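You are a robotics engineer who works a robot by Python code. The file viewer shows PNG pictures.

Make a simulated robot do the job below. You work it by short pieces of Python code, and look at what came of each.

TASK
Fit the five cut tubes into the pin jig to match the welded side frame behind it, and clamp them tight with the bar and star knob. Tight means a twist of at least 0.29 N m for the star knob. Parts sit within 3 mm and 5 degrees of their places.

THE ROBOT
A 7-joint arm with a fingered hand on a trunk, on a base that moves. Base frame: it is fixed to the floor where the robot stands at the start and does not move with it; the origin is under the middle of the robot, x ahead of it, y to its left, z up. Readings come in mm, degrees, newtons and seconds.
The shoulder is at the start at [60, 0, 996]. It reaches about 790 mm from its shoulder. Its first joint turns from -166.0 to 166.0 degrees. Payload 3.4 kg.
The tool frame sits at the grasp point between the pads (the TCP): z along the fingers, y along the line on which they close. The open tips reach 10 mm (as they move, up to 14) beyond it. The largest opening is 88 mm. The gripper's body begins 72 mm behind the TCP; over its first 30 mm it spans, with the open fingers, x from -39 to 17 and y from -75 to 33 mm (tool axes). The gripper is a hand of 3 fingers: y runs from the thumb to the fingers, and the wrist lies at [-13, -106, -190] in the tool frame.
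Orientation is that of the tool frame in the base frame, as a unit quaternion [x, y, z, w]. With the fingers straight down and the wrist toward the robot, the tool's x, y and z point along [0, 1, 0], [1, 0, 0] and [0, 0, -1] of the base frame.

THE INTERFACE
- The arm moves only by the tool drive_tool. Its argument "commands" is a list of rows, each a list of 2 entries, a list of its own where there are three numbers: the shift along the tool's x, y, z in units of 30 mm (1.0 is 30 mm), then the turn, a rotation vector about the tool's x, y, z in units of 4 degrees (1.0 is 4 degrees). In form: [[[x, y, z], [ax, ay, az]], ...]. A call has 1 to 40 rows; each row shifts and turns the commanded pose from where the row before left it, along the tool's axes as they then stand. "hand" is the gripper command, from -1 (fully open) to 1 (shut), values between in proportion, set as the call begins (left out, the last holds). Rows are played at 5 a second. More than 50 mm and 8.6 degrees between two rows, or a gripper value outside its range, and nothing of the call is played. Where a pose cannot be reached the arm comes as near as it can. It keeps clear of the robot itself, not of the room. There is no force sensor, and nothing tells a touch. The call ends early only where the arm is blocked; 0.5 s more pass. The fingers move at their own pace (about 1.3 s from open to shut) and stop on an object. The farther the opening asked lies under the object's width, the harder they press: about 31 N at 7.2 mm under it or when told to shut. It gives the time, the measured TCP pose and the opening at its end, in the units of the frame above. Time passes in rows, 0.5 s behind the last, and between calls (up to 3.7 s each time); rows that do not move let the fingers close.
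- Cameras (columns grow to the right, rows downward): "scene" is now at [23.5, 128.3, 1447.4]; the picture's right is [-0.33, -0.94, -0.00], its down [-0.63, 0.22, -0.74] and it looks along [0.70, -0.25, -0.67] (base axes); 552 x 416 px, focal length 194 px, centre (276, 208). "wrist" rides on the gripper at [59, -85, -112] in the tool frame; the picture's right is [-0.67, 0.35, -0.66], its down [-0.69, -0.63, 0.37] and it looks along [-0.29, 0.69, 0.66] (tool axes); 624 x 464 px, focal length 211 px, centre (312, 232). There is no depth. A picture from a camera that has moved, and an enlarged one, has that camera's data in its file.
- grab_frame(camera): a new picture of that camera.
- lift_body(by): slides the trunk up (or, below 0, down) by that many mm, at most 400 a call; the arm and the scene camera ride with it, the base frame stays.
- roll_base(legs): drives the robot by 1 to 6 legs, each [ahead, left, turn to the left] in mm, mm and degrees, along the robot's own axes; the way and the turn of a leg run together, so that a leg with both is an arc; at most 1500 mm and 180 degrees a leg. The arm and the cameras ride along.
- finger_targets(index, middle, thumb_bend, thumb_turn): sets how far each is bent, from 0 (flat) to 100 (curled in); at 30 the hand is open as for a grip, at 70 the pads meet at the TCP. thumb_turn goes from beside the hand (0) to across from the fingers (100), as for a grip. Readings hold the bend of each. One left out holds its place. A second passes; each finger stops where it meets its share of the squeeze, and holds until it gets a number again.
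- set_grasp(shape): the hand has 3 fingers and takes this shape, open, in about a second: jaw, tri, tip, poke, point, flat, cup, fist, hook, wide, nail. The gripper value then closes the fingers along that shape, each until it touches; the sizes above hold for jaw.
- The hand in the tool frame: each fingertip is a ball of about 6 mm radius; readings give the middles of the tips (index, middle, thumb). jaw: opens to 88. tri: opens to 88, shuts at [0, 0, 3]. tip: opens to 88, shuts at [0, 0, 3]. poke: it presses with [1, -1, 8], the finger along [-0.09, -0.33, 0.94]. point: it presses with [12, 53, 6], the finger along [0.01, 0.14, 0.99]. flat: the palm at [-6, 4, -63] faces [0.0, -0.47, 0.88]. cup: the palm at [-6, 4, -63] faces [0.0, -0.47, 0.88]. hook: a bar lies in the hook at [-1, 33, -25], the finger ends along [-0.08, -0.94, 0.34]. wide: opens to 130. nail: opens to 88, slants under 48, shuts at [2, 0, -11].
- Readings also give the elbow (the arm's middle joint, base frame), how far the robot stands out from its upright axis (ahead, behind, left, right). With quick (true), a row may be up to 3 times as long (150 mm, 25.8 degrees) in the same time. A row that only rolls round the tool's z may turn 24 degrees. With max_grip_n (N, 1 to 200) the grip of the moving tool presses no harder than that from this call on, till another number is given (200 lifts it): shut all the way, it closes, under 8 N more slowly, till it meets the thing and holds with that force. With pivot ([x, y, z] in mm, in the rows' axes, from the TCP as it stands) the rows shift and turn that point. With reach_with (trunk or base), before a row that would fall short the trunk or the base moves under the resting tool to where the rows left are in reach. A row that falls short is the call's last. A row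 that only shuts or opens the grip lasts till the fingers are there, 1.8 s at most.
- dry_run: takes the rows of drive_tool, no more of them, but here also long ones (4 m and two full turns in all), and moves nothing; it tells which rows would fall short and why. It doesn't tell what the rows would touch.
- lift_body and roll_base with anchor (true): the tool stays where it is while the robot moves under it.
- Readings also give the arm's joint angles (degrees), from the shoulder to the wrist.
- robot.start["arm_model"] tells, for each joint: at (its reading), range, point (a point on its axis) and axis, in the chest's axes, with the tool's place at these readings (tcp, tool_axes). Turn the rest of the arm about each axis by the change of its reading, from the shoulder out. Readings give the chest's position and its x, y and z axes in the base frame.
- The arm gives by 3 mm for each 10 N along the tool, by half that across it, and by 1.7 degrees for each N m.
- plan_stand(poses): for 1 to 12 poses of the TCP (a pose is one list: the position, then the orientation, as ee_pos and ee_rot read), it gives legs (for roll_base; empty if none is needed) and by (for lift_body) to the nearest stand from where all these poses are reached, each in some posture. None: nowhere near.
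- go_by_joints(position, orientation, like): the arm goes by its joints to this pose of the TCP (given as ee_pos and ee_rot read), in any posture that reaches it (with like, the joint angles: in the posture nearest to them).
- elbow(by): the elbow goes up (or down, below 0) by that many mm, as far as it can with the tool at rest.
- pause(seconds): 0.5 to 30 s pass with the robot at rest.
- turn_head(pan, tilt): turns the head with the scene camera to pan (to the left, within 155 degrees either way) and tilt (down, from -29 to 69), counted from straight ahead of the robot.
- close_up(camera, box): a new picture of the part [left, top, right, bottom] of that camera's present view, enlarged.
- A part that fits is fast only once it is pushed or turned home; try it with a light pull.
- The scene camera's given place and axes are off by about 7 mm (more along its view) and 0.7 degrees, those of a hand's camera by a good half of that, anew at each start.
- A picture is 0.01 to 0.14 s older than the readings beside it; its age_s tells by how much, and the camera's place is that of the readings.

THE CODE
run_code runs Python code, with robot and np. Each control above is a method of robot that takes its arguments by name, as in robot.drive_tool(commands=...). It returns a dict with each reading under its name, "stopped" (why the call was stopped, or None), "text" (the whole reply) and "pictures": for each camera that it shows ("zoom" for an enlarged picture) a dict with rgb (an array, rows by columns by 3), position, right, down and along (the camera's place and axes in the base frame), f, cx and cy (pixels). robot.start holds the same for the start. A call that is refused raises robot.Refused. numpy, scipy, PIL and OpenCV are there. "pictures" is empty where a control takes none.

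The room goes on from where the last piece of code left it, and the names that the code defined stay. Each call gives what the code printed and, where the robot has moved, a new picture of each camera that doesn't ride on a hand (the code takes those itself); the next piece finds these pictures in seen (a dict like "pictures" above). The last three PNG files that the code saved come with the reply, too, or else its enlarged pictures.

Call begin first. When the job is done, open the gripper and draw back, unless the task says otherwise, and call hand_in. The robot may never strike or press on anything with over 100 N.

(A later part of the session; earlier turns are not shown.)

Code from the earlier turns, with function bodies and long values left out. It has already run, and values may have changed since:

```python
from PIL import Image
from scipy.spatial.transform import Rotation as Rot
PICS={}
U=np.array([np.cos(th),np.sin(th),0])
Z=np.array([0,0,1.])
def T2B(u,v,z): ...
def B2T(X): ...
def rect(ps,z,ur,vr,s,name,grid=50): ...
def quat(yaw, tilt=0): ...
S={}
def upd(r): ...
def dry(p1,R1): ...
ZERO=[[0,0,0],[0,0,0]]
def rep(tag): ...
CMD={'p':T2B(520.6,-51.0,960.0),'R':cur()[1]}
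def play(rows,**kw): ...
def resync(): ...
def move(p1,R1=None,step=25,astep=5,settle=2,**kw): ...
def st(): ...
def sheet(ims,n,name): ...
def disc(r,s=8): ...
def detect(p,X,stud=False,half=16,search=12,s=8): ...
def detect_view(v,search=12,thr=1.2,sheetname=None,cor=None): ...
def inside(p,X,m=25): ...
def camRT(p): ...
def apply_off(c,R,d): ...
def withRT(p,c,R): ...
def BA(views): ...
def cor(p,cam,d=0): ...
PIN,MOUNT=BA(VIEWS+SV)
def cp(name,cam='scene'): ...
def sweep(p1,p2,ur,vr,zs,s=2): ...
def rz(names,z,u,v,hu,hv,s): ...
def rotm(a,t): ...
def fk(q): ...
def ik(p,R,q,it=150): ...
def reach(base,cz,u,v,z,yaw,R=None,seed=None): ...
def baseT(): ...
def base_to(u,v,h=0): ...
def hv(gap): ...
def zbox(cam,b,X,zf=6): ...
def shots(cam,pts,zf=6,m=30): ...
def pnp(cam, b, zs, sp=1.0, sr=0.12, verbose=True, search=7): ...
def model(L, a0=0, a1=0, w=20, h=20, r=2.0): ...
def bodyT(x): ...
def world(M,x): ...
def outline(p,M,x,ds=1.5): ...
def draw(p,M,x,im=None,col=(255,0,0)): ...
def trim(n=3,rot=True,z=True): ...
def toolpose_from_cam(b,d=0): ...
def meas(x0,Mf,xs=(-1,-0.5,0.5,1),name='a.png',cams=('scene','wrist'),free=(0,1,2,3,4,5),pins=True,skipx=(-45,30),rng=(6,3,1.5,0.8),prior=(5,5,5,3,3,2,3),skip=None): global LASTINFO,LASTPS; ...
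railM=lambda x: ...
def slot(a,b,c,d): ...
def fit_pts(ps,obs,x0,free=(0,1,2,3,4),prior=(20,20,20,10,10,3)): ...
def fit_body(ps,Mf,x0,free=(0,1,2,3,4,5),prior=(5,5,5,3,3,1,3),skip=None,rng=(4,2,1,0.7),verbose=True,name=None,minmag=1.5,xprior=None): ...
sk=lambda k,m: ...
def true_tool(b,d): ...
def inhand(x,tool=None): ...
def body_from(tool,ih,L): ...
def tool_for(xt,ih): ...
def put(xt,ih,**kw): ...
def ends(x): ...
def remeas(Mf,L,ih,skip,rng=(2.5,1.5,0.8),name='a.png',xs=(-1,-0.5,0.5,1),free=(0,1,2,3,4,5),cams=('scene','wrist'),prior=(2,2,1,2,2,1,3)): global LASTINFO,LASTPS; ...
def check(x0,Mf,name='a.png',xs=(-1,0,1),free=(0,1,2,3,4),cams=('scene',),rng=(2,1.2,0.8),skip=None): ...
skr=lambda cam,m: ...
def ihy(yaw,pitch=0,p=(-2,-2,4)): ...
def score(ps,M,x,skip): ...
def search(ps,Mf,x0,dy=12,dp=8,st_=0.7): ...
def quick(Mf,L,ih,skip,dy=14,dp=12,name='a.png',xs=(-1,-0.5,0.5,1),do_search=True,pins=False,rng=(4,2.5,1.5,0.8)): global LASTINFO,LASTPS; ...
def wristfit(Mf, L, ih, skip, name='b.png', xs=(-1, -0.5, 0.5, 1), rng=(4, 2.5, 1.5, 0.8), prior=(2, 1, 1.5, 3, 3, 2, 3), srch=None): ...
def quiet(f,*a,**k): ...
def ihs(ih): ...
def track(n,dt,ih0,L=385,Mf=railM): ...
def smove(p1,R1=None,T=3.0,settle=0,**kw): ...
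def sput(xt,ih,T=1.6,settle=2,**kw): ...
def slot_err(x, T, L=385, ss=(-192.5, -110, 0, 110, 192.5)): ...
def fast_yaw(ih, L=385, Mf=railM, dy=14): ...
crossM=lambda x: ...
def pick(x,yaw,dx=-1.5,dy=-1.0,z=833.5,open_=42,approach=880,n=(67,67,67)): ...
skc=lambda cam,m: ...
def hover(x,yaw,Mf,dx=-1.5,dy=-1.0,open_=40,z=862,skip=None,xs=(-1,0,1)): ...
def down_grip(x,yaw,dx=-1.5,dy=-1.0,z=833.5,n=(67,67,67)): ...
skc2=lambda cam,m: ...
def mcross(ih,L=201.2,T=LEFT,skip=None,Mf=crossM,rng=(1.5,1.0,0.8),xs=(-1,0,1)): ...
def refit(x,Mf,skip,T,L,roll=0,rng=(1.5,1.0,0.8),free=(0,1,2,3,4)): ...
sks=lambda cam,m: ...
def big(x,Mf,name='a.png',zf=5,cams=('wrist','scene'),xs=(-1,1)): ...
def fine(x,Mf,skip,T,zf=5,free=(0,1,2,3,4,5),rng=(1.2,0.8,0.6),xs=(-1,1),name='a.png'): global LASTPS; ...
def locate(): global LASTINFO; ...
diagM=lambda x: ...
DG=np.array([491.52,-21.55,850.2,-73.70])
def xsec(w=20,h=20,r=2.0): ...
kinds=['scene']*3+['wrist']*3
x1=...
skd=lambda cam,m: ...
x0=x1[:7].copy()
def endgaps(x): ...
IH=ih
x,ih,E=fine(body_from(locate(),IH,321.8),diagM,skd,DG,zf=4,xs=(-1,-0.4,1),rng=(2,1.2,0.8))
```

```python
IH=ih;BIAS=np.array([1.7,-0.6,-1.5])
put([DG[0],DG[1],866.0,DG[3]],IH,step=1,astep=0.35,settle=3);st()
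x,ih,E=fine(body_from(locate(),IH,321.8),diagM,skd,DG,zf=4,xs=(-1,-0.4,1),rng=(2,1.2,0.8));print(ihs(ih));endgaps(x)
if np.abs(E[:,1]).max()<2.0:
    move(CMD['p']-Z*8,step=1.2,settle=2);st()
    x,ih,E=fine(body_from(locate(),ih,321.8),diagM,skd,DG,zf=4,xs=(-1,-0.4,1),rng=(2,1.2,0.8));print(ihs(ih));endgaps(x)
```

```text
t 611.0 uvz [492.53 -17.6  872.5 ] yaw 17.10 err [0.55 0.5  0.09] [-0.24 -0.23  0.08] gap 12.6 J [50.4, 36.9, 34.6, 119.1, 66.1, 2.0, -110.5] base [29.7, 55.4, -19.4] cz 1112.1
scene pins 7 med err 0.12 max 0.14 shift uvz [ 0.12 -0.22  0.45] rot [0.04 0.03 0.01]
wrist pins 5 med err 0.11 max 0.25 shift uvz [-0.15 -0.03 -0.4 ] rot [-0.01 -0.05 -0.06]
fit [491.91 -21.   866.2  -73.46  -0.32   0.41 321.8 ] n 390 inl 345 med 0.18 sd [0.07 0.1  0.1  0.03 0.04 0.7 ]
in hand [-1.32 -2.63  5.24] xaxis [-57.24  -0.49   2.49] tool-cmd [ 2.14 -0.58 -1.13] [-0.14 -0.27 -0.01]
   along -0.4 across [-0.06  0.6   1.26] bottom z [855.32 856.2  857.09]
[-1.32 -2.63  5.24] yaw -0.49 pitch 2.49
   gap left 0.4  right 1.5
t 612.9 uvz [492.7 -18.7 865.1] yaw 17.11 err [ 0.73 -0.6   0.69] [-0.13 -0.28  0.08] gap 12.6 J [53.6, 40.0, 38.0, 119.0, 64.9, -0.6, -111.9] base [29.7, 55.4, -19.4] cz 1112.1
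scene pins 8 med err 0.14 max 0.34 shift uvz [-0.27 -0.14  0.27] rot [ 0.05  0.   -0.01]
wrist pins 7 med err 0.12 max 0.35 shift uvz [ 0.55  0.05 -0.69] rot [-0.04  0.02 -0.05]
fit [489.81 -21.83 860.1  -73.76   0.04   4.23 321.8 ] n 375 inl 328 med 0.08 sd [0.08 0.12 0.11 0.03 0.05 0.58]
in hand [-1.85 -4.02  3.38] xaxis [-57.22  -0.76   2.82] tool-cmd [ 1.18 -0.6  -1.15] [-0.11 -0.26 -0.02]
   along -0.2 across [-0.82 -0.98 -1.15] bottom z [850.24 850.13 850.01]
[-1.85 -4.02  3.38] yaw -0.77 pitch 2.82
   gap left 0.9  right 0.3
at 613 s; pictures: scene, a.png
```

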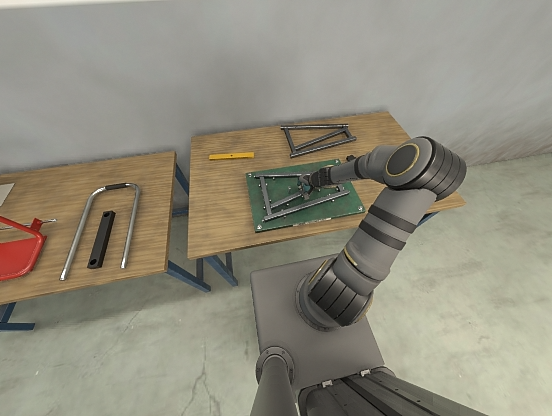

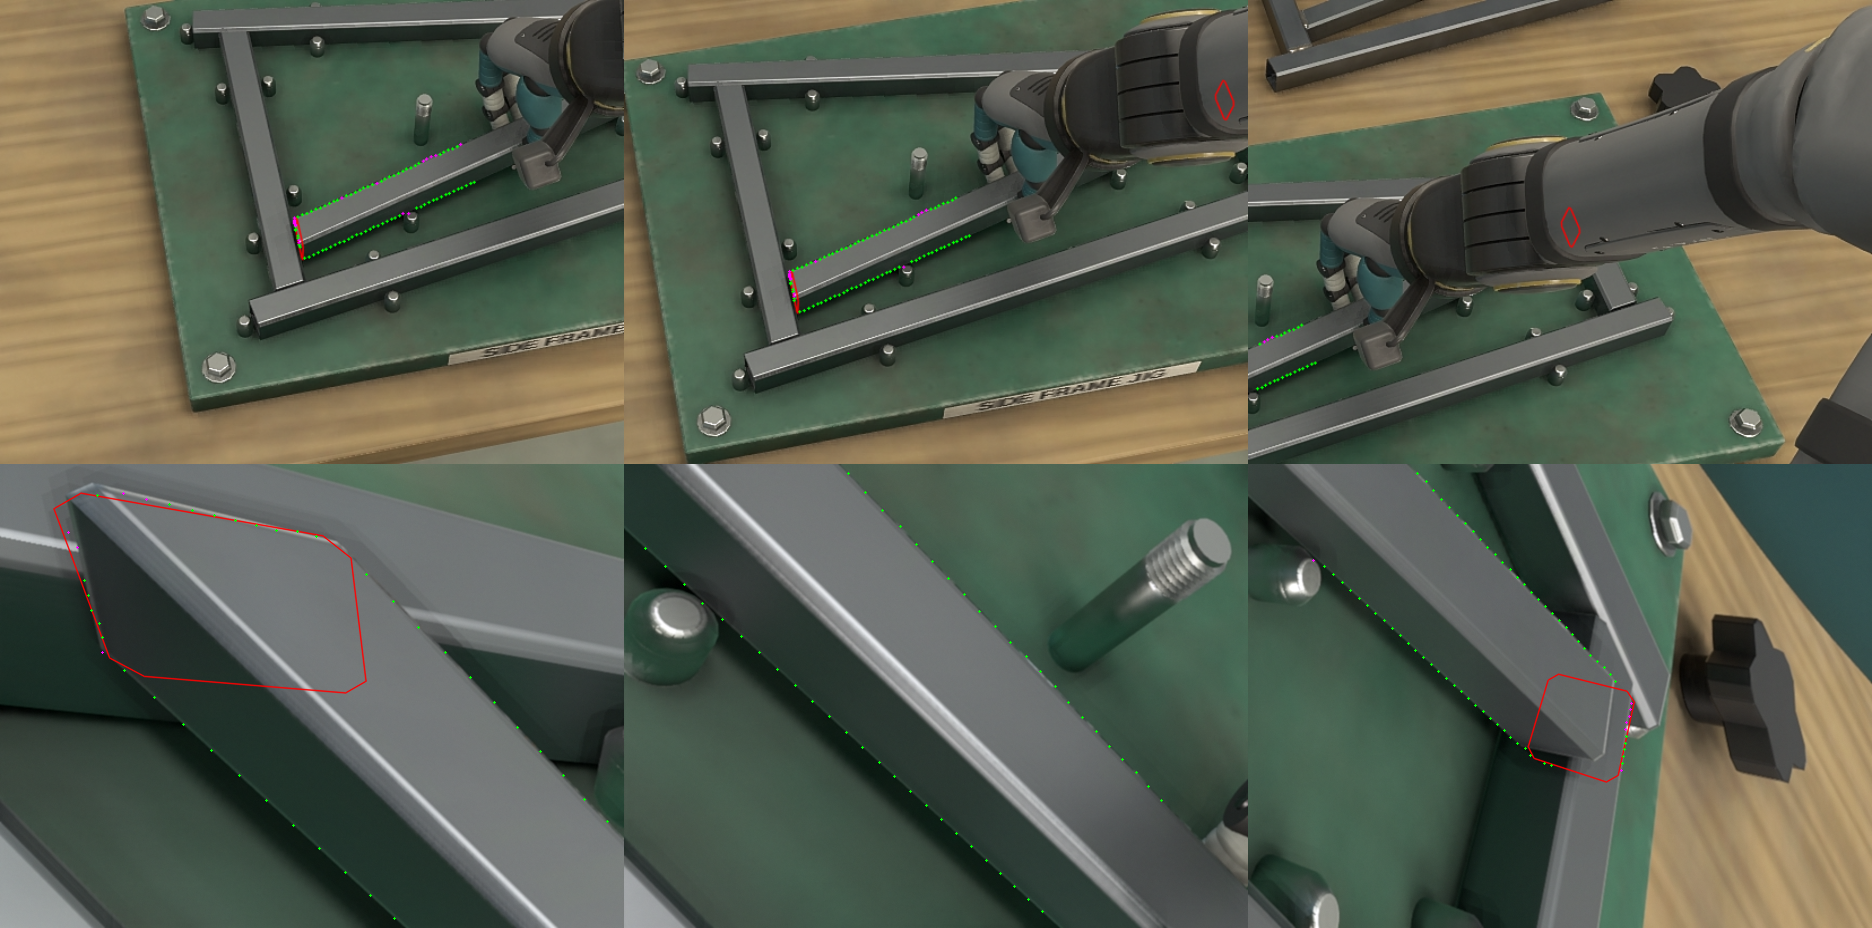

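```python
kinds=['scene']*3+['wrist']*3
best=None
for pit in (0.5,1.0,1.5,2.0,2.5):
    x0=np.r_[491.5,-21.3,858.6,-73.7,pit,0,321.8]
    x1=fit_body(LASTPS,diagM,x0,free=(0,1,2,3,4),skip=lambda k,m:skd(kinds[k],m),rng=(1.5,1.0,0.7),name='a%d.png'%(pit*10))
x=fit_body(LASTPS,diagM,np.r_[491.5,-21.3,858.6,-73.7,1.5,0,321.8],free=(0,1,2,3,4),skip=lambda k,m:skd(kinds[k],m),rng=(1.5,1.0,0.7),name='a.png')
E=slot_err(x,DG,ss=(-161,-90,0,70,161));endgaps(x)
import os
for f in os.listdir('.'):
    if f.startswith('a') and f[1].isdigit(): os.remove(f)
```

```text
fit [491.   -21.36 858.26 -73.38   0.64   0.   321.8 ] n 382 inl 306 med 0.16 sd [0.06 0.11 0.09 0.03 0.04]
fit [491.11 -21.4  858.01 -73.34   0.77   0.   321.8 ] n 384 inl 291 med 0.14 sd [0.06 0.11 0.09 0.03 0.04]
fit [491.12 -21.38 857.99 -73.35   0.76   0.   321.8 ] n 384 inl 293 med 0.14 sd [0.06 0.11 0.09 0.03 0.04]
fit [491.09 -21.41 858.05 -73.33   0.79   0.   321.8 ] n 384 inl 289 med 0.14 sd [0.06 0.11 0.09 0.03 0.04]
fit [491.18 -21.53 856.06 -73.43   2.45   0.   321.8 ] n 211 inl 147 med 0.23 sd [0.09 0.1  0.16 0.03 0.07]
fit [491.12 -21.38 857.99 -73.35   0.76   0.   321.8 ] n 384 inl 293 med 0.14 sd [0.06 0.11 0.09 0.03 0.04]
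   along -0.3 across [-1.34 -0.9  -0.34  0.09  0.66] bottom z [850.13 849.19 847.99 847.07 845.86]
   gap left 0.8  right 1.1
at 613 s; pictures: a.png
```

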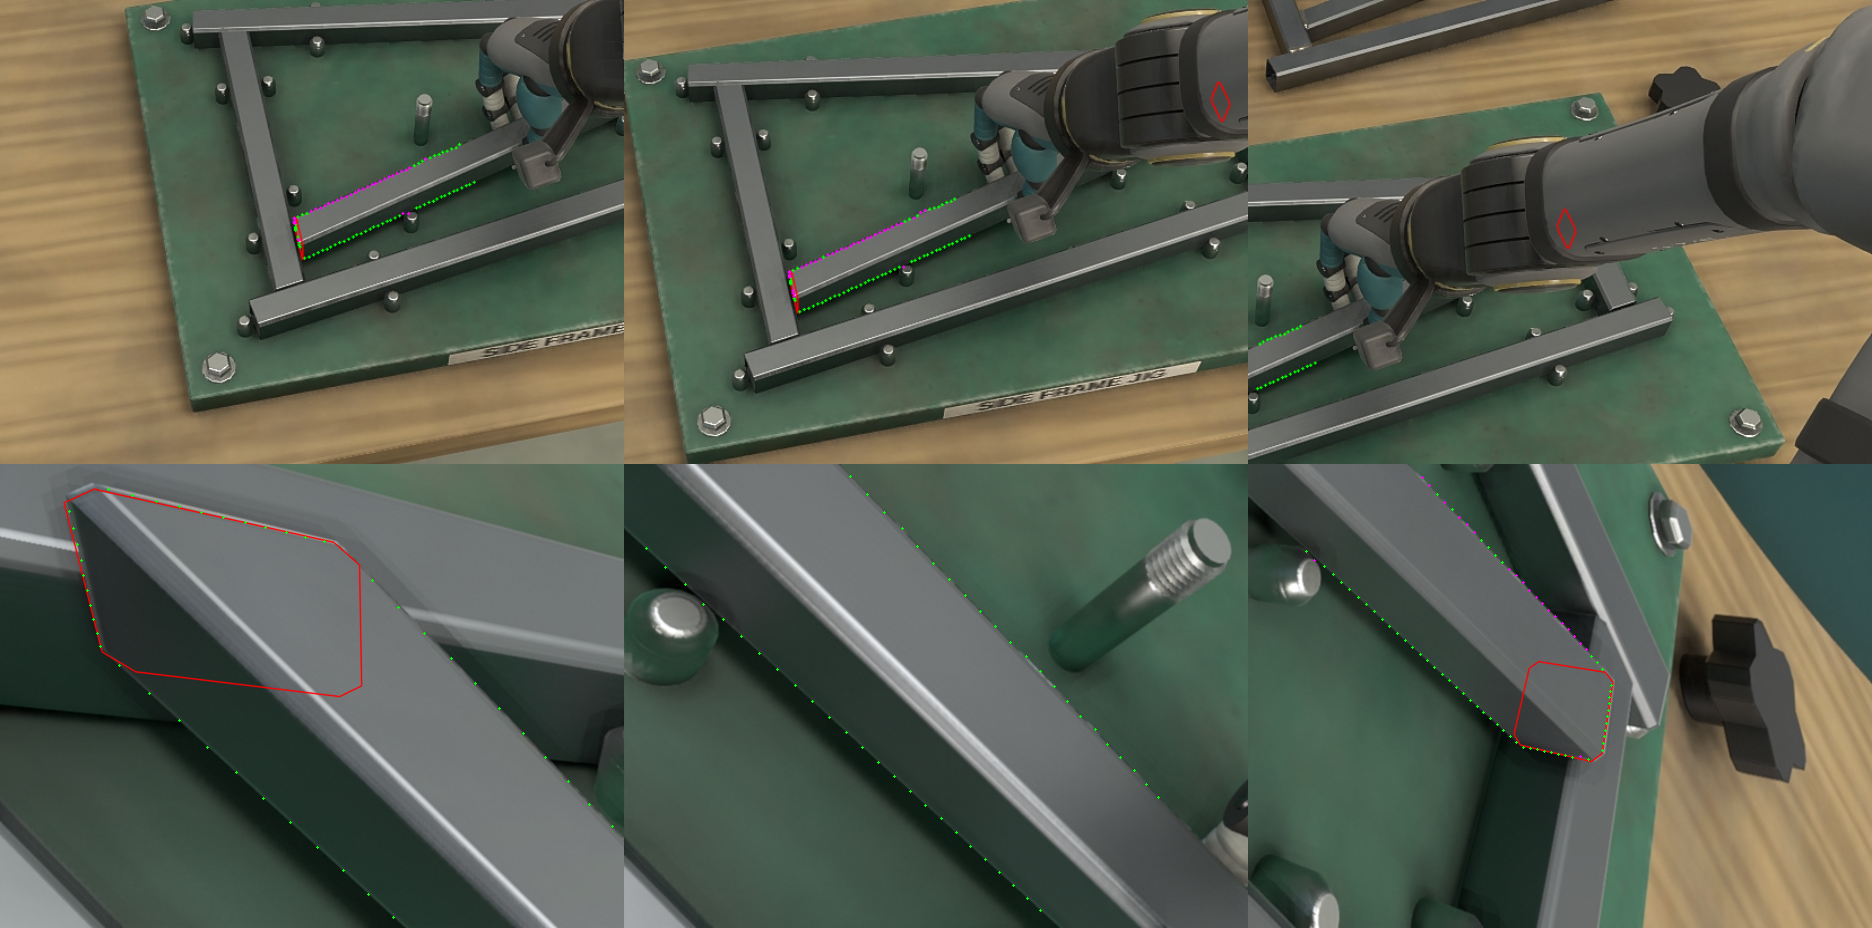

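```python
ih=inhand(x)
move(CMD['p']-Z*8.2+U*0.3,step=1.2,settle=2);st()
tool=locate();x0=body_from(tool,ih,321.8);print(x0);x0[4]=0.1;x0[5]=0
x,ih,E=fine(x0,diagM,skd,DG,zf=4,xs=(-1,-0.4,1),rng=(2,1.2,0.8),free=(0,1,2,3,4));print(ihs(ih));endgaps(x)
```

```text
in hand [-1.7  -2.57  5.44] xaxis [-57.19  -0.33   3.53] tool-cmd [ 1.18 -0.6  -1.15] [-0.11 -0.26 -0.02]
t 614.8 uvz [493.19 -19.17 857.9 ] yaw 17.10 err [ 0.91 -1.07  1.69] [-0.24 -0.23  0.08] gap 12.7 J [55.3, 42.8, 40.0, 118.4, 63.4, -2.6, -112.3] base [29.7, 55.4, -19.4] cz 1112.2
scene pins 10 med err 0.12 max 0.27 shift uvz [-0.05  0.57  0.24] rot [-0.03  0.02  0.  ]
wrist pins 6 med err 0.13 max 0.48 shift uvz [-0.47 -0.24  0.77] rot [-0.04  0.05  0.02]
[491.65 -21.83 850.46 -73.3    0.84  -0.07 321.8 ]
fit [491.24 -21.18 850.62 -73.63   0.14   0.   321.8 ] n 371 inl 293 med 0.17 sd [0.07 0.11 0.09 0.03 0.04]
in hand [-0.97 -2.78  5.26] xaxis [-57.22  -0.68   2.84] tool-cmd [ 1.42 -1.06 -0.48] [-0.05 -0.17  0.02]
   along -0.4 across [-0.37 -0.17  0.03] bottom z [841.02 840.62 840.22]
[-0.97 -2.78  5.26] yaw -0.68 pitch 2.84
   gap left 0.5  right 1.2
at 615 s; pictures: scene, a.png
```

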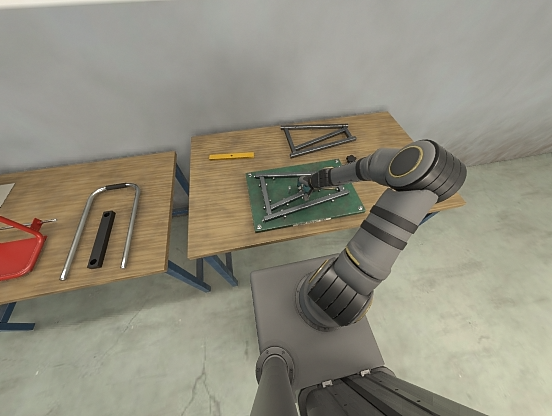

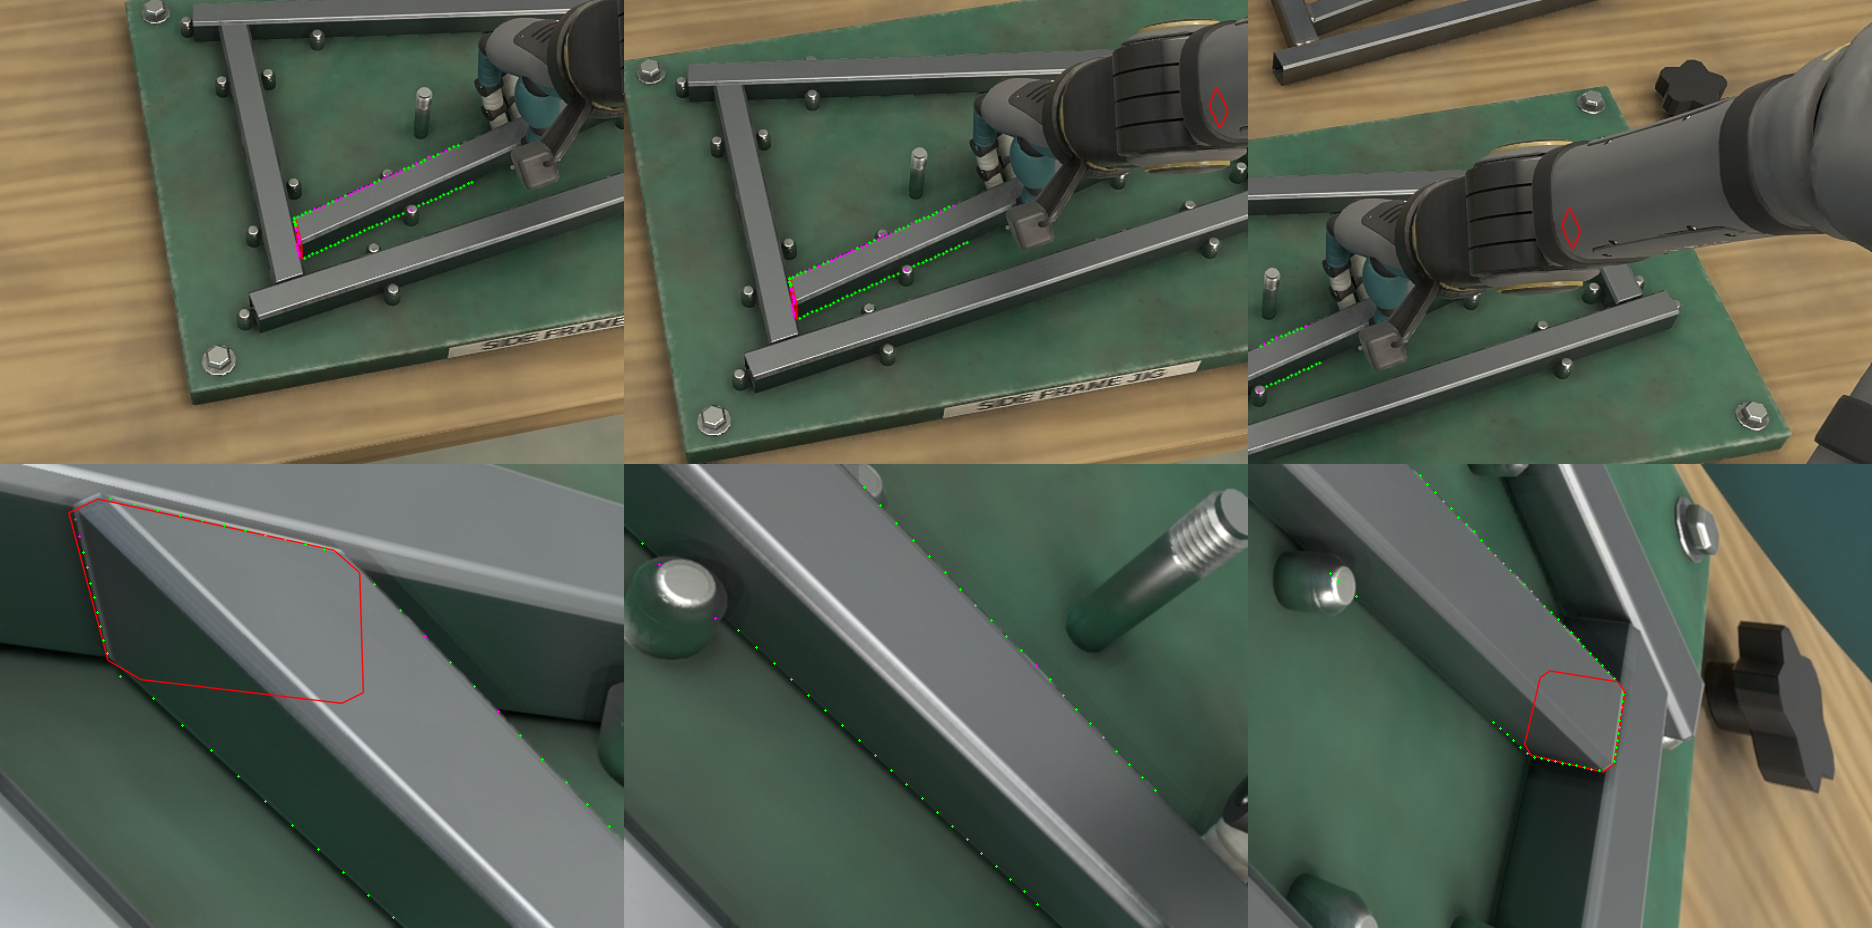

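```python
play([ZERO]*6,hand=hv(38));st()
move(CMD['p']+Z*55,step=6)
smove(T2B(520,330,990),quat(20),T=4,settle=2);st()
upd(robot.turn_head(pan=-20,tilt=52))
b,zs=shots('scene',list(PIN));d=pnp('scene',b,zs);bc=cor(b,'scene',d)
ps=[bc]+[cor(zbox('scene',bc,T2B(u,v,850),zf=5),'scene',d) for u,v in [(850,-330),(850,-100),(620,-300),(520,-170),(520,100),(520,-30)]]
o1=rect(ps,860.2,(360,680),(-260,220),2.4,None,50);o2=rect(ps,840.2,(700,1000),(-460,20),2.4,None,50)
Image.fromarray(np.concatenate([o2,o1],0)).save('a.png')
```

```text
t 617.2 uvz [493.   -19.24 855.8 ] yaw 17.10 err [ 0.72 -1.13 -0.41] [-0.24 -0.23  0.08] gap 38.0 J [55.7, 43.1, 40.4, 118.5, 63.1, -3.0, -112.3] base [29.7, 55.4, -19.4] cz 1112.2
t 624.9 uvz [518.99 328.27 990.2 ] yaw 19.99 err [-1.01 -1.73  0.2 ] [ 0.1  -0.05 -0.01] gap 38.0 J [-60.8, 30.2, -35.5, 99.9, 25.7, 19.6, -6.9] base [29.7, 55.4, -19.4] cz 1115.1
scene pins 3 med err 0.11 max 0.11 shift uvz [-0.61  0.35  0.4 ] rot [ 0.05 -0.01 -0.03]
at 626 s; pictures: scene, a.png
```

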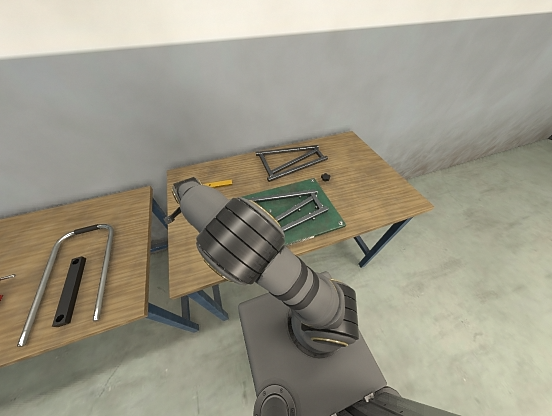

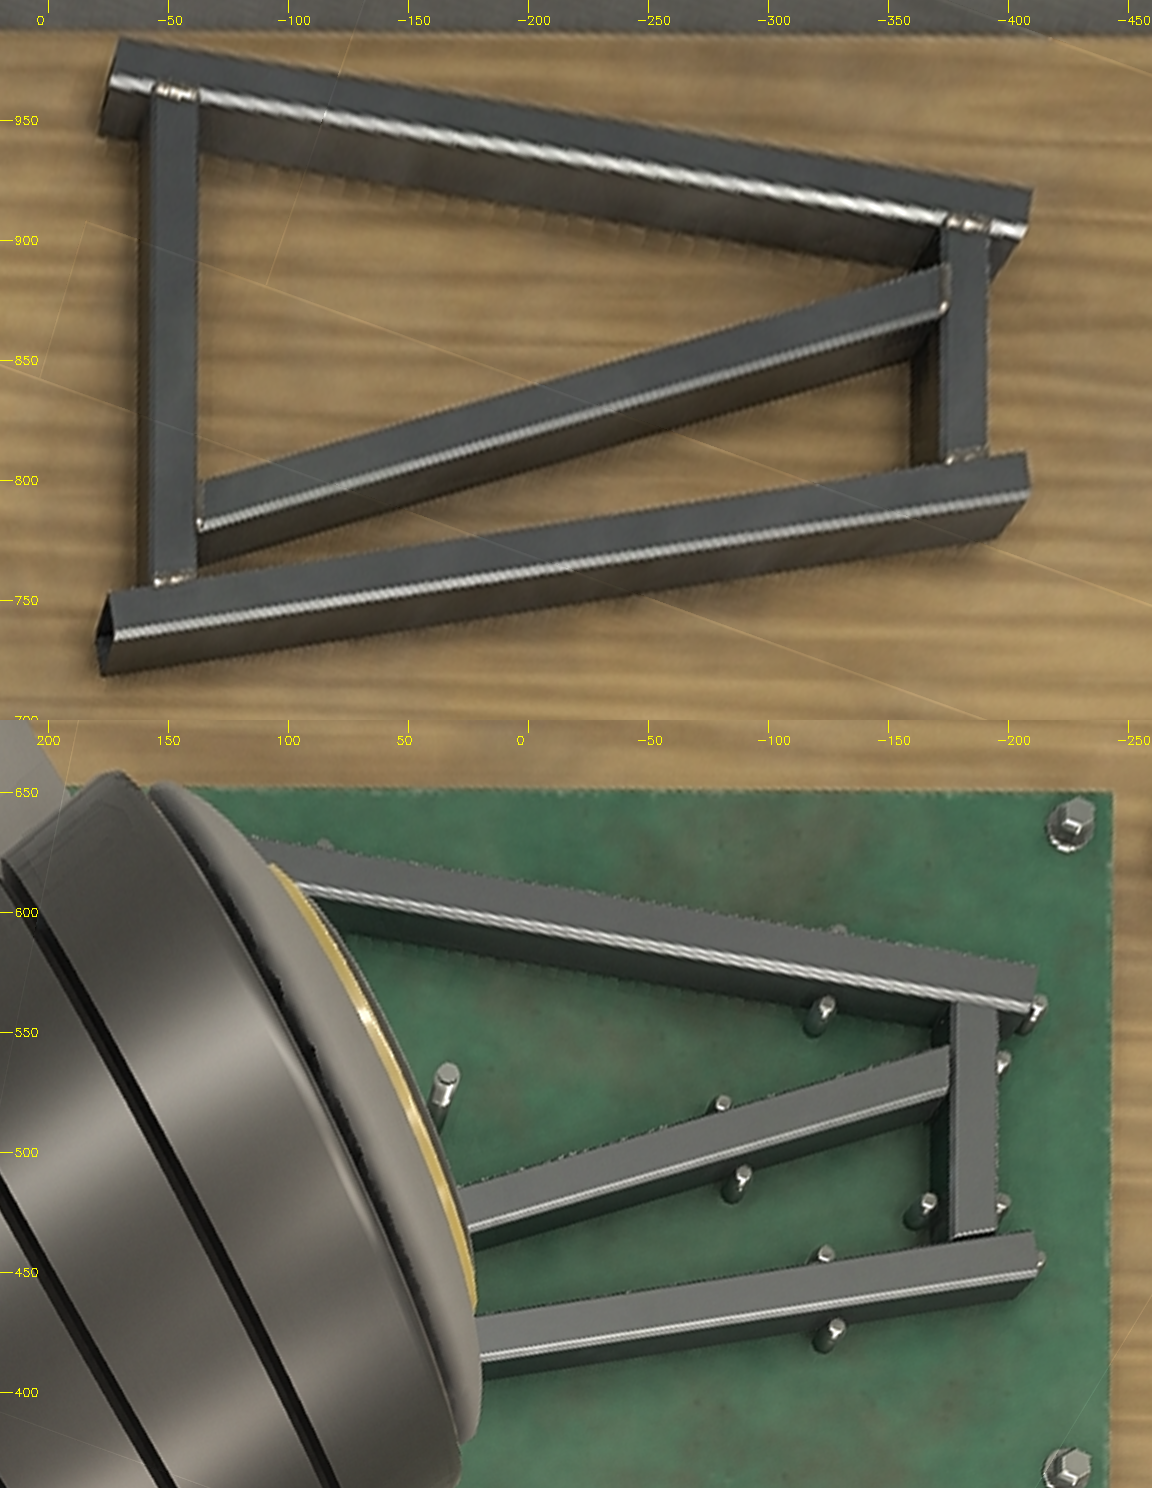

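```python
barM=lambda x:model(x[6],0,0,w=x[7],h=x[8],r=0.3)
ps=[PICS['bar1'],cp('pA_3'),cp('pC_3')]
BAR=fit_body(ps,barM,[808,266,826.2,82.7,0,0,220,30,12],free=(0,1,2,3,6,7,8),prior=(10,10,3,3,1,1,5,3,3),rng=(6,4,2,1,0.7),name='a.png')
zt=BAR[2]+BAR[8]/2
o=[rect([p],zt,(BAR[0]-20,BAR[0]+20),(BAR[1]-20,BAR[1]+20),10,None,10) for p in ps]
Image.fromarray(np.concatenate(o,1)).save('b.png')
o=[rect([p],850,(585,680),(-350,-260),5,None,10) for p in (cp('pA_5'),cp('pC_5'),cor(zbox('scene',bc,T2B(630,-305,845),zf=6),'scene',d))]
Image.fromarray(np.concatenate(o,1)).save('c.png')
```

```text
fit [808.11 266.63 827.06  82.91   0.     0.   223.19  29.94  11.96] n 596 inl 559 med 0.16 sd [0.08 0.05 0.06 0.03 0.1  0.14 0.12]
at 626 s; pictures: a.png, b.png, c.png
```

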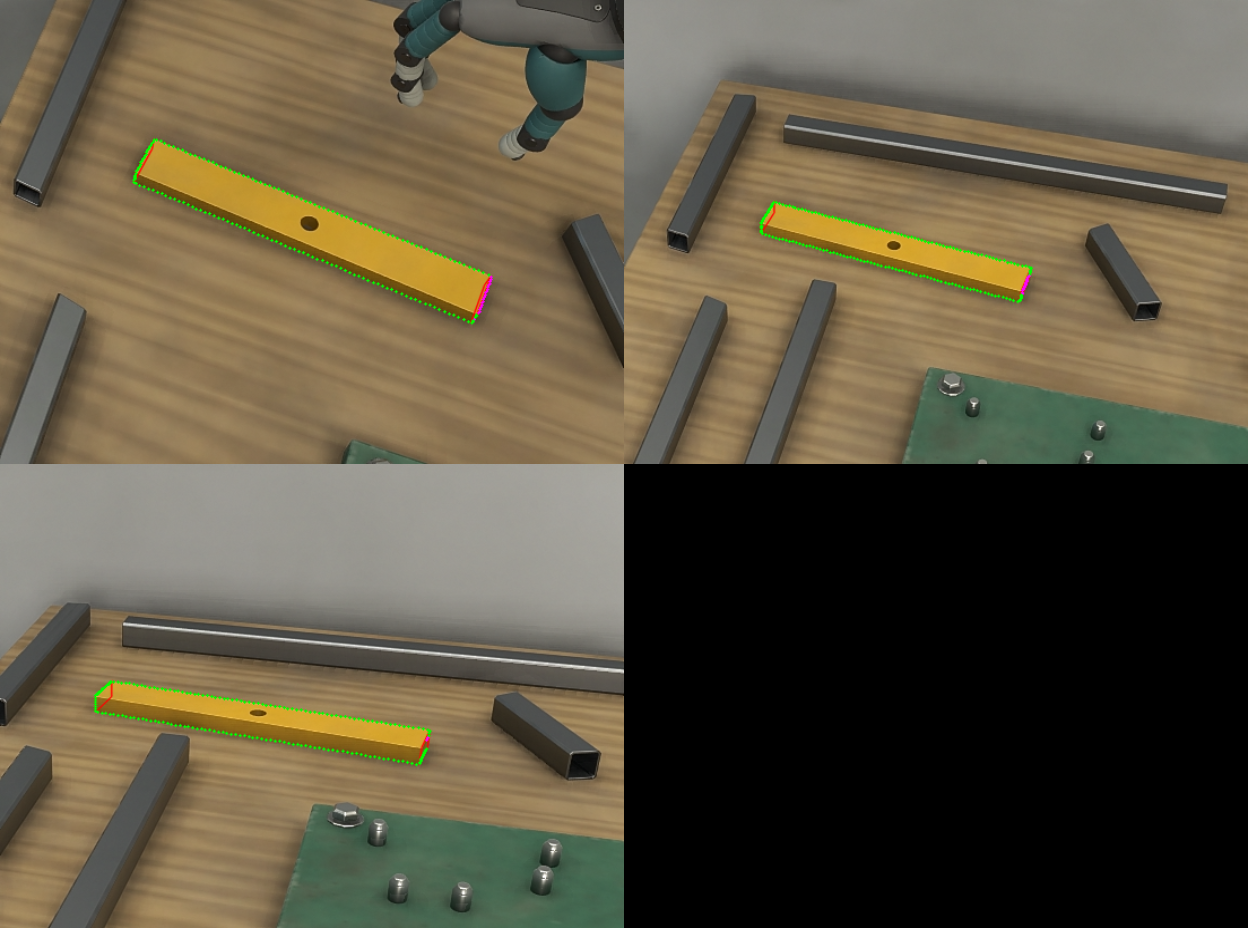

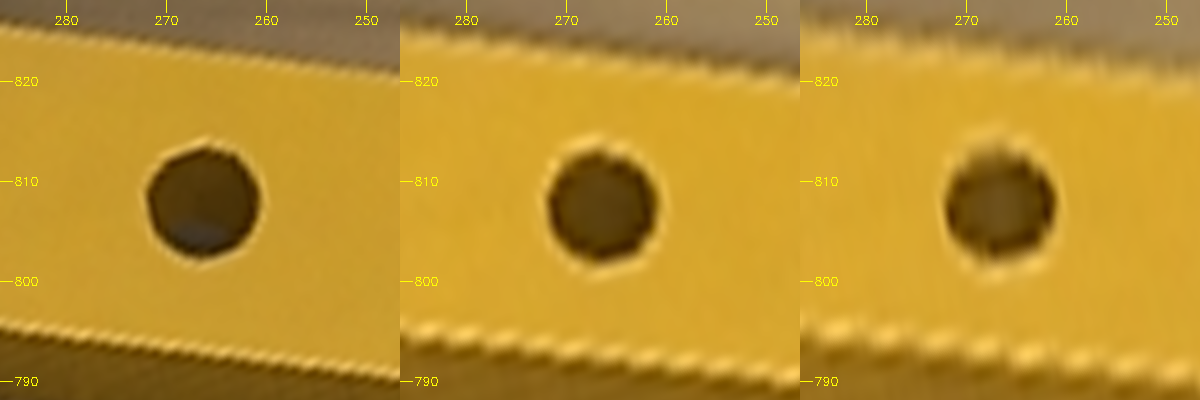

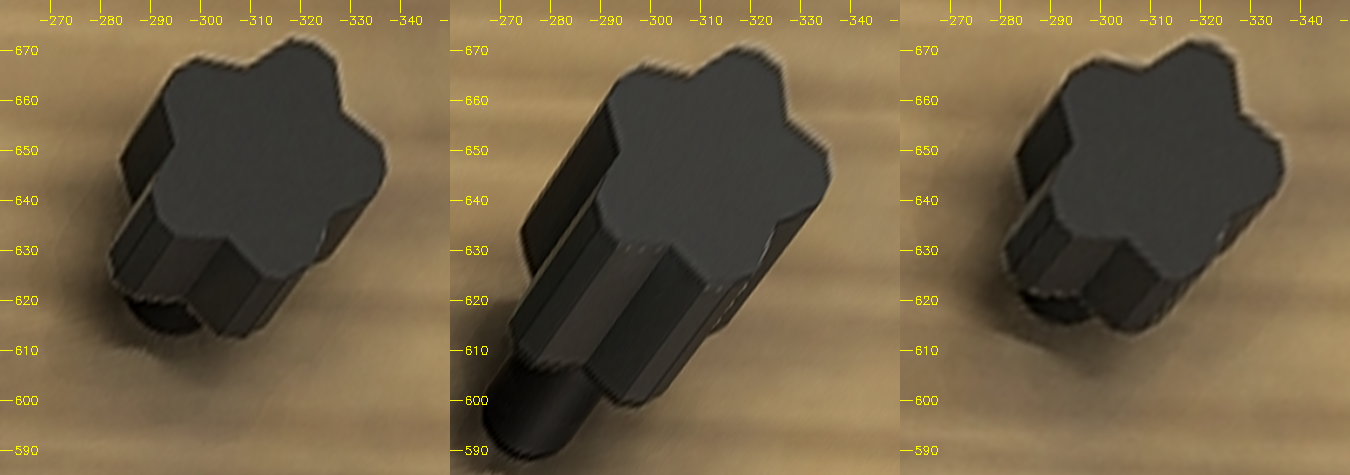

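```python
BAR=np.r_[808.6,266.6,826.3,82.9,0,0,223,30,12]
base_to(140,110);resync()
upd(robot.turn_head(pan=10,tilt=52))
print(dry(T2B(808,267,831),quat(-7.1))['text'])
smove(T2B(770,270,930),quat(-7.1),T=3);st()
def meas(x0,Mf,xs=(-1,-0.5,0.5,1),name='a.png',cams=('scene','wrist'),free=(0,1,2,3,4,5),pins=True,rng=(6,3,1.5,0.8),prior=(5,5,5,3,3,2,3,1,1),skip=None):
    c,R=bodyT(x0);L=x0[6];pts=[c+R.apply([s*L/2,0,0]) for s in xs];ps=[];info={}
    for cam in cams:
        b,zs=shots(cam,pts,zf=6 if cam=='scene' else 3,m=60);d=np.zeros(6)
        if pins:
            b2,z2=shots(cam,list(PIN),zf=6 if cam=='scene' else 5,m=20);d=pnp(cam,b2,z2)
        ps+=[cor(z,cam,d) for z in zs];info[cam]=(b,d)
    global LASTPS,LASTINFO;LASTPS=ps;LASTINFO=info
    return fit_body(ps,Mf,x0,free=free,skip=skip or (lambda k,m:abs(m[0])<30),rng=rng,name=name,prior=prior)
x=hover(BAR,-7.1,barM,dx=-1.5,dy=-1.5,open_=52,z=858)
```

```text
base [140.6 109.2  -0.3] ee-cmd [-4.57  3.36 -0.3 ] dyaw 0.39
every row is in reach
fingertips at the last pose, as now bent (base frame): [[874.0, -25.0, 829.0], [868.0, -38.0, 829.0], [827.0, -7.0, 829.0]]
t 633.0 uvz [768.89 270.26 929.9 ] yaw -7.00 err [-1.11  0.26 -0.1 ] [-0.11  0.23  0.1 ] gap 38.0 J [-46.0, 55.7, -42.2, 76.4, 31.2, 26.0, 11.0] base [169.0, 56.0, -19.8] cz 1113.2
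t 636.7 uvz [810.16 265.15 859.1 ] yaw -7.00 err [-0.11 -2.76  1.1 ] [-0.11  0.23  0.1 ] gap 50.6 J [-36.9, 71.8, -38.7, 58.0, 32.4, 26.1, 14.1] base [169.0, 56.0, -19.8] cz 1113.2
fit [807.98 266.62 826.3   82.96   0.     0.   223.    30.    12.  ] n 444 inl 367 med 0.19 sd [0.03 0.06 0.03]
at 637 s; pictures: scene, a.png
```

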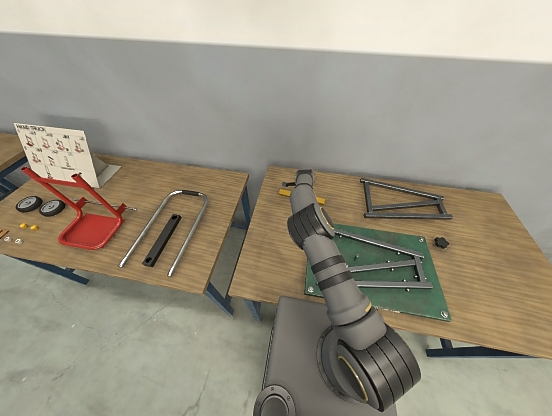

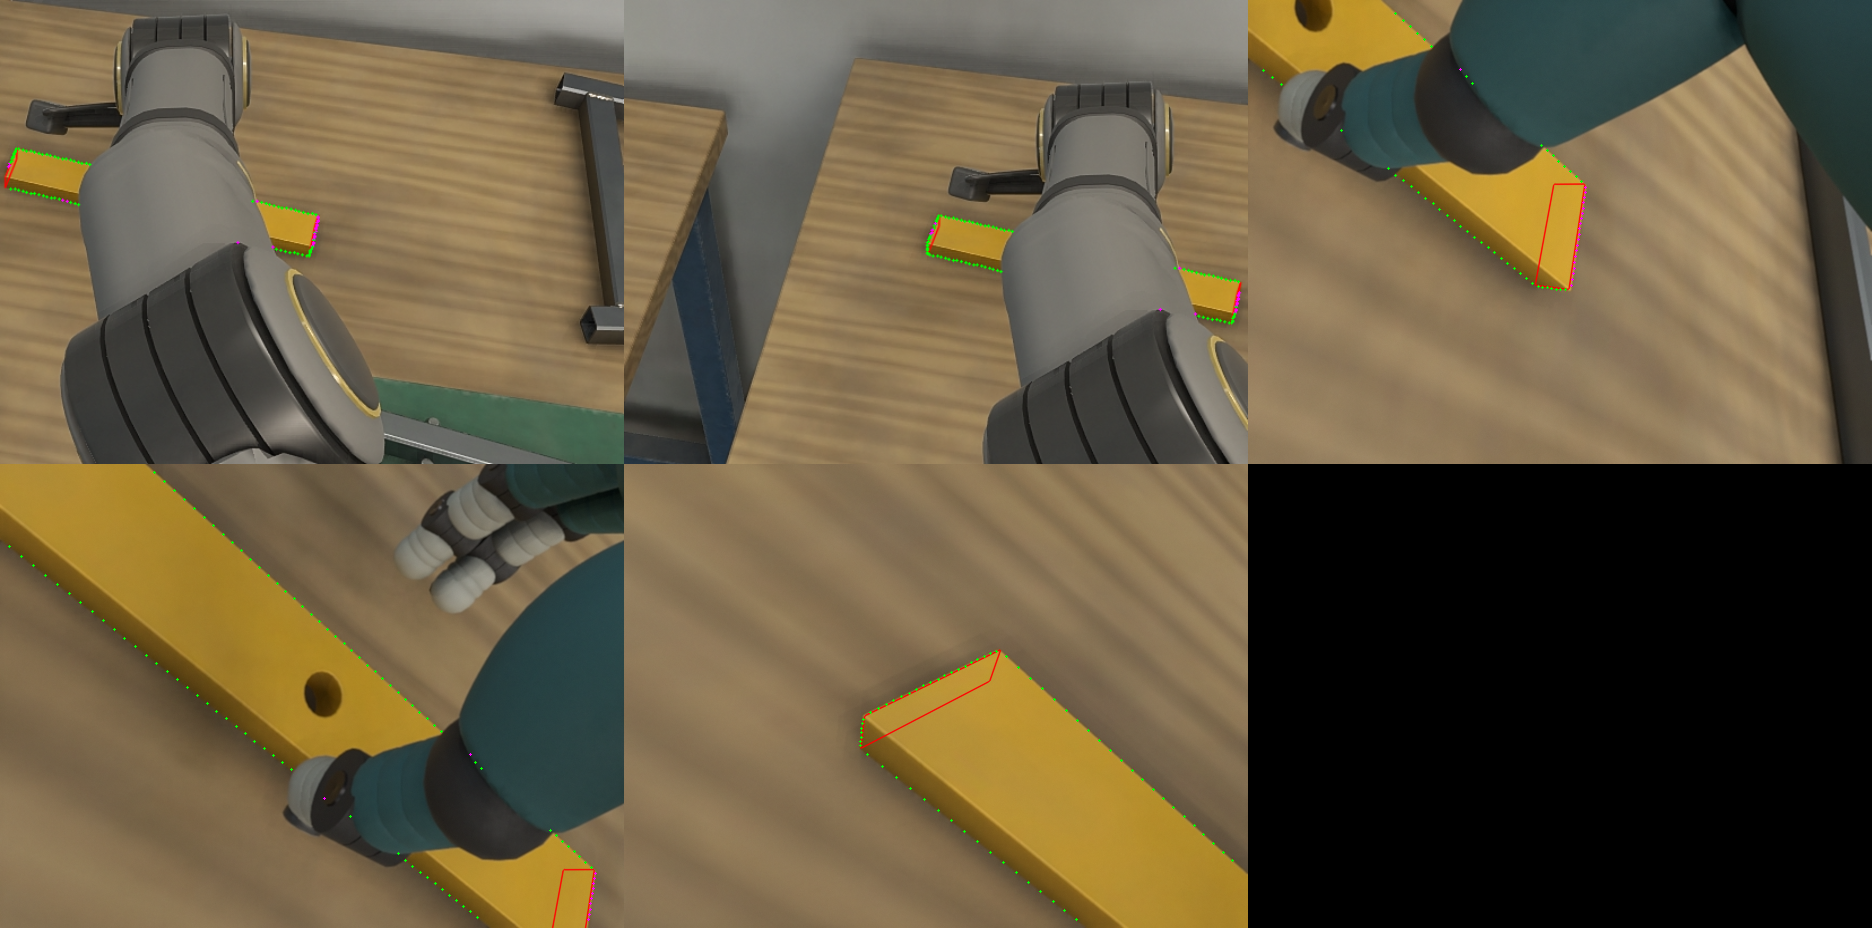

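```python
BAR[:2]=[808.3,266.6]
def wristfit(Mf,x6,ih,skip,name='b.png',xs=(-1,0,1),rng=(4,2.5,1.5,0.8),prior=(2,2,2,3,3,3,3,1,1),srch=None):
    b=robot.grab_frame(camera='wrist')['pictures']['wrist'];tool=true_tool(b,np.zeros(6));x0=np.r_[body_from(tool,ih,x6[0]),x6[1:]]
    c,R=bodyT(x0);b,zs=shots('wrist',[c+R.apply([s*x6[0]/2,0,0]) for s in xs],zf=2.5,m=60);ps=[cor(z,'wrist') for z in zs]
    if srch: x0=search(ps,Mf,x0,*srch)
    x=fit_body(ps,Mf,x0,skip=lambda k,m:skip('wrist',m),rng=rng,name=name,prior=prior);return inhand(x,tool)
skb=lambda cam,m:(-60<m[0]<20) if cam=='scene' else (-70<m[0]<15)
IHB=(np.array([-1.5,-1.5,5.5]),Rot.from_matrix(np.array([[1,0,0],[0,-1,0],[0,0,-1.]])))
if down_grip(BAR,-7.1,dx=-1.5,dy=-1.5,z=831.0,n=(64,64,64)):
    smove(CMD['p']+Z*14,T=1.4,settle=2);st();print(S['fingertips'])
    ih=wristfit(barM,[223,30,12],IHB,skb,srch=(4,4,0.8));upd(robot.pause(seconds=3));ih=wristfit(barM,[223,30,12],ih,skb)
```

```text
t 638.8 uvz [809.78 270.42 842.  ] yaw -7.00 err [-0.19  2.52  0.  ] [-0. -0. -0.] gap 50.6 J [-36.7, 74.5, -38.7, 56.0, 32.5, 25.4, 15.5] base [169.0, 56.0, -19.8] cz 1113.2
t 639.9 uvz [810.63 270.41 834.4 ] yaw -7.00 err [ 0.66  2.5  -1.6 ] [-0. -0. -0.] gap 50.6 J [-36.5, 75.3, -38.4, 55.7, 32.6, 24.8, 15.6] base [169.0, 56.0, -19.8] cz 1113.2
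t 640.7 uvz [809.18 270.31 830.9 ] yaw -7.00 err [-0.79  2.41 -0.1 ] [-0. -0. -0.] gap 50.6 J [-36.5, 75.9, -38.3, 55.5, 32.6, 24.5, 15.9] base [169.0, 56.0, -19.8] cz 1113.2
21.7 [[6.0, 15.9, 5.4], [-9.6, 17.6, 5.8], [1.8, -20.2, 3.9]] [59.0, 58.0, 66.0, 100.0]
t 645.2 uvz [809.08 270.6  844.5 ] yaw -7.00 err [-0.89  2.69 -0.5 ] [-0.14 -0.18  0.  ] gap 21.7 J [-36.9, 73.8, -38.5, 56.8, 32.2, 25.3, 15.5] base [169.0, 56.0, -19.8] cz 1112.7
[[5.6, 14.1, 4.6], [-10.7, 17.6, 8.2], [-2.8, -20.3, 2.1]]
[[345.     4.    -3.2 ]
 [319.45   4.    -4.  ]
 [318.51   4.    -2.4 ]]
fit [808.31 264.4  837.75  88.77  -5.26   3.89 223.    30.    12.  ] n 205 inl 205 med 0.05 sd [0.14 0.18 0.21 0.1  0.15 0.41]
in hand [-5.8  -2.03  5.47] xaxis [56.74 -5.77 -5.46] tool-cmd [ 1.08  2.03 -1.81] [-0.09 -0.04 -0.02]
fit [808.21 264.13 837.64  88.87  -5.25   4.09 223.    30.    12.  ] n 116 inl 116 med 0.04 sd [0.19 0.22 0.26 0.13 0.19 0.56]
in hand [-5.83 -2.01  5.46] xaxis [56.73 -5.86 -5.45] tool-cmd [ 0.95  1.79 -1.93] [-0.09 -0.04 -0.01]
at 648 s; pictures: scene, b.png
```

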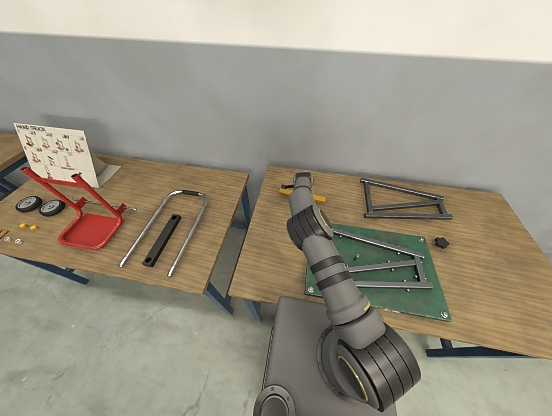

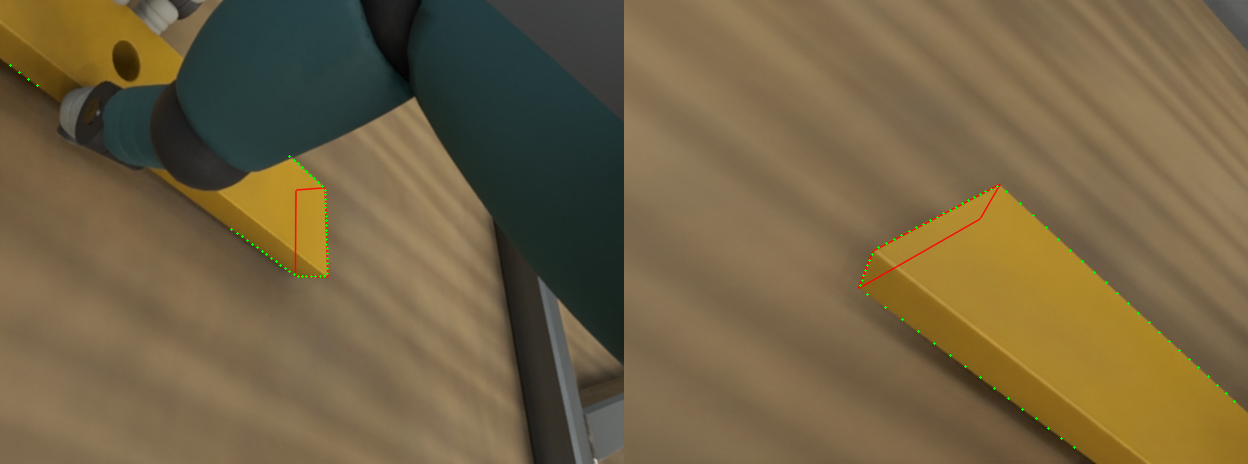

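```python
smove(CMD['p']-Z*13,T=1.4,settle=1);play([ZERO]*5,hand=hv(52));move(CMD['p']+Z*14,step=4);st()
def on_table_fit(Mf,x0,skip):
    # body pose on the table relative to the hand, from the wrist camera alone
    b=robot.grab_frame(camera='wrist')['pictures']['wrist'];tool=true_tool(b,np.zeros(6));c,R=bodyT(x0)
    b,zs=shots('wrist',[c+R.apply([s*x0[6]/2,0,0]) for s in (-1,0,1)],zf=2.5,m=60);ps=[cor(z,'wrist') for z in zs]
    x=search(ps,Mf,np.array(x0),6,0,0.7)
    x=fit_body(ps,Mf,x,free=(0,1,2,3),skip=lambda k,m:skip('wrist',m),rng=(5,3,1.5,0.8),name='b.png',prior=(3,3,1,3,3,3,3,1,1));return x,inhand(x,tool)
x,ih=on_table_fit(barM,np.r_[808.3,265,826.3,86,0,0,223,30,12],skb)
```

```text
t 652.8 uvz [808.46 269.95 845.1 ] yaw -7.06 err [-1.51  2.05 -0.9 ] [-0.07 -0.09 -0.06] gap 52.7 J [-36.8, 73.4, -38.2, 57.1, 31.8, 25.2, 15.4] base [169.0, 56.0, -19.8] cz 1114.0
[[203.99   3.1    0.  ]
 [200.6    3.8    0.  ]
 [186.93   2.4    0.  ]]
fit [806.46 265.75 827.61  88.81   0.     0.   223.    30.    12.  ] n 119 inl 119 med 0.04 sd [0.07 0.07 0.1  0.04]
in hand [-4.85 -2.33 18.58] xaxis [57.   -5.8  -0.13] tool-cmd [-0.56  2.42  0.17] [-0.02 -0.1  -0.  ]
at 653 s; pictures: scene, b.png
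```

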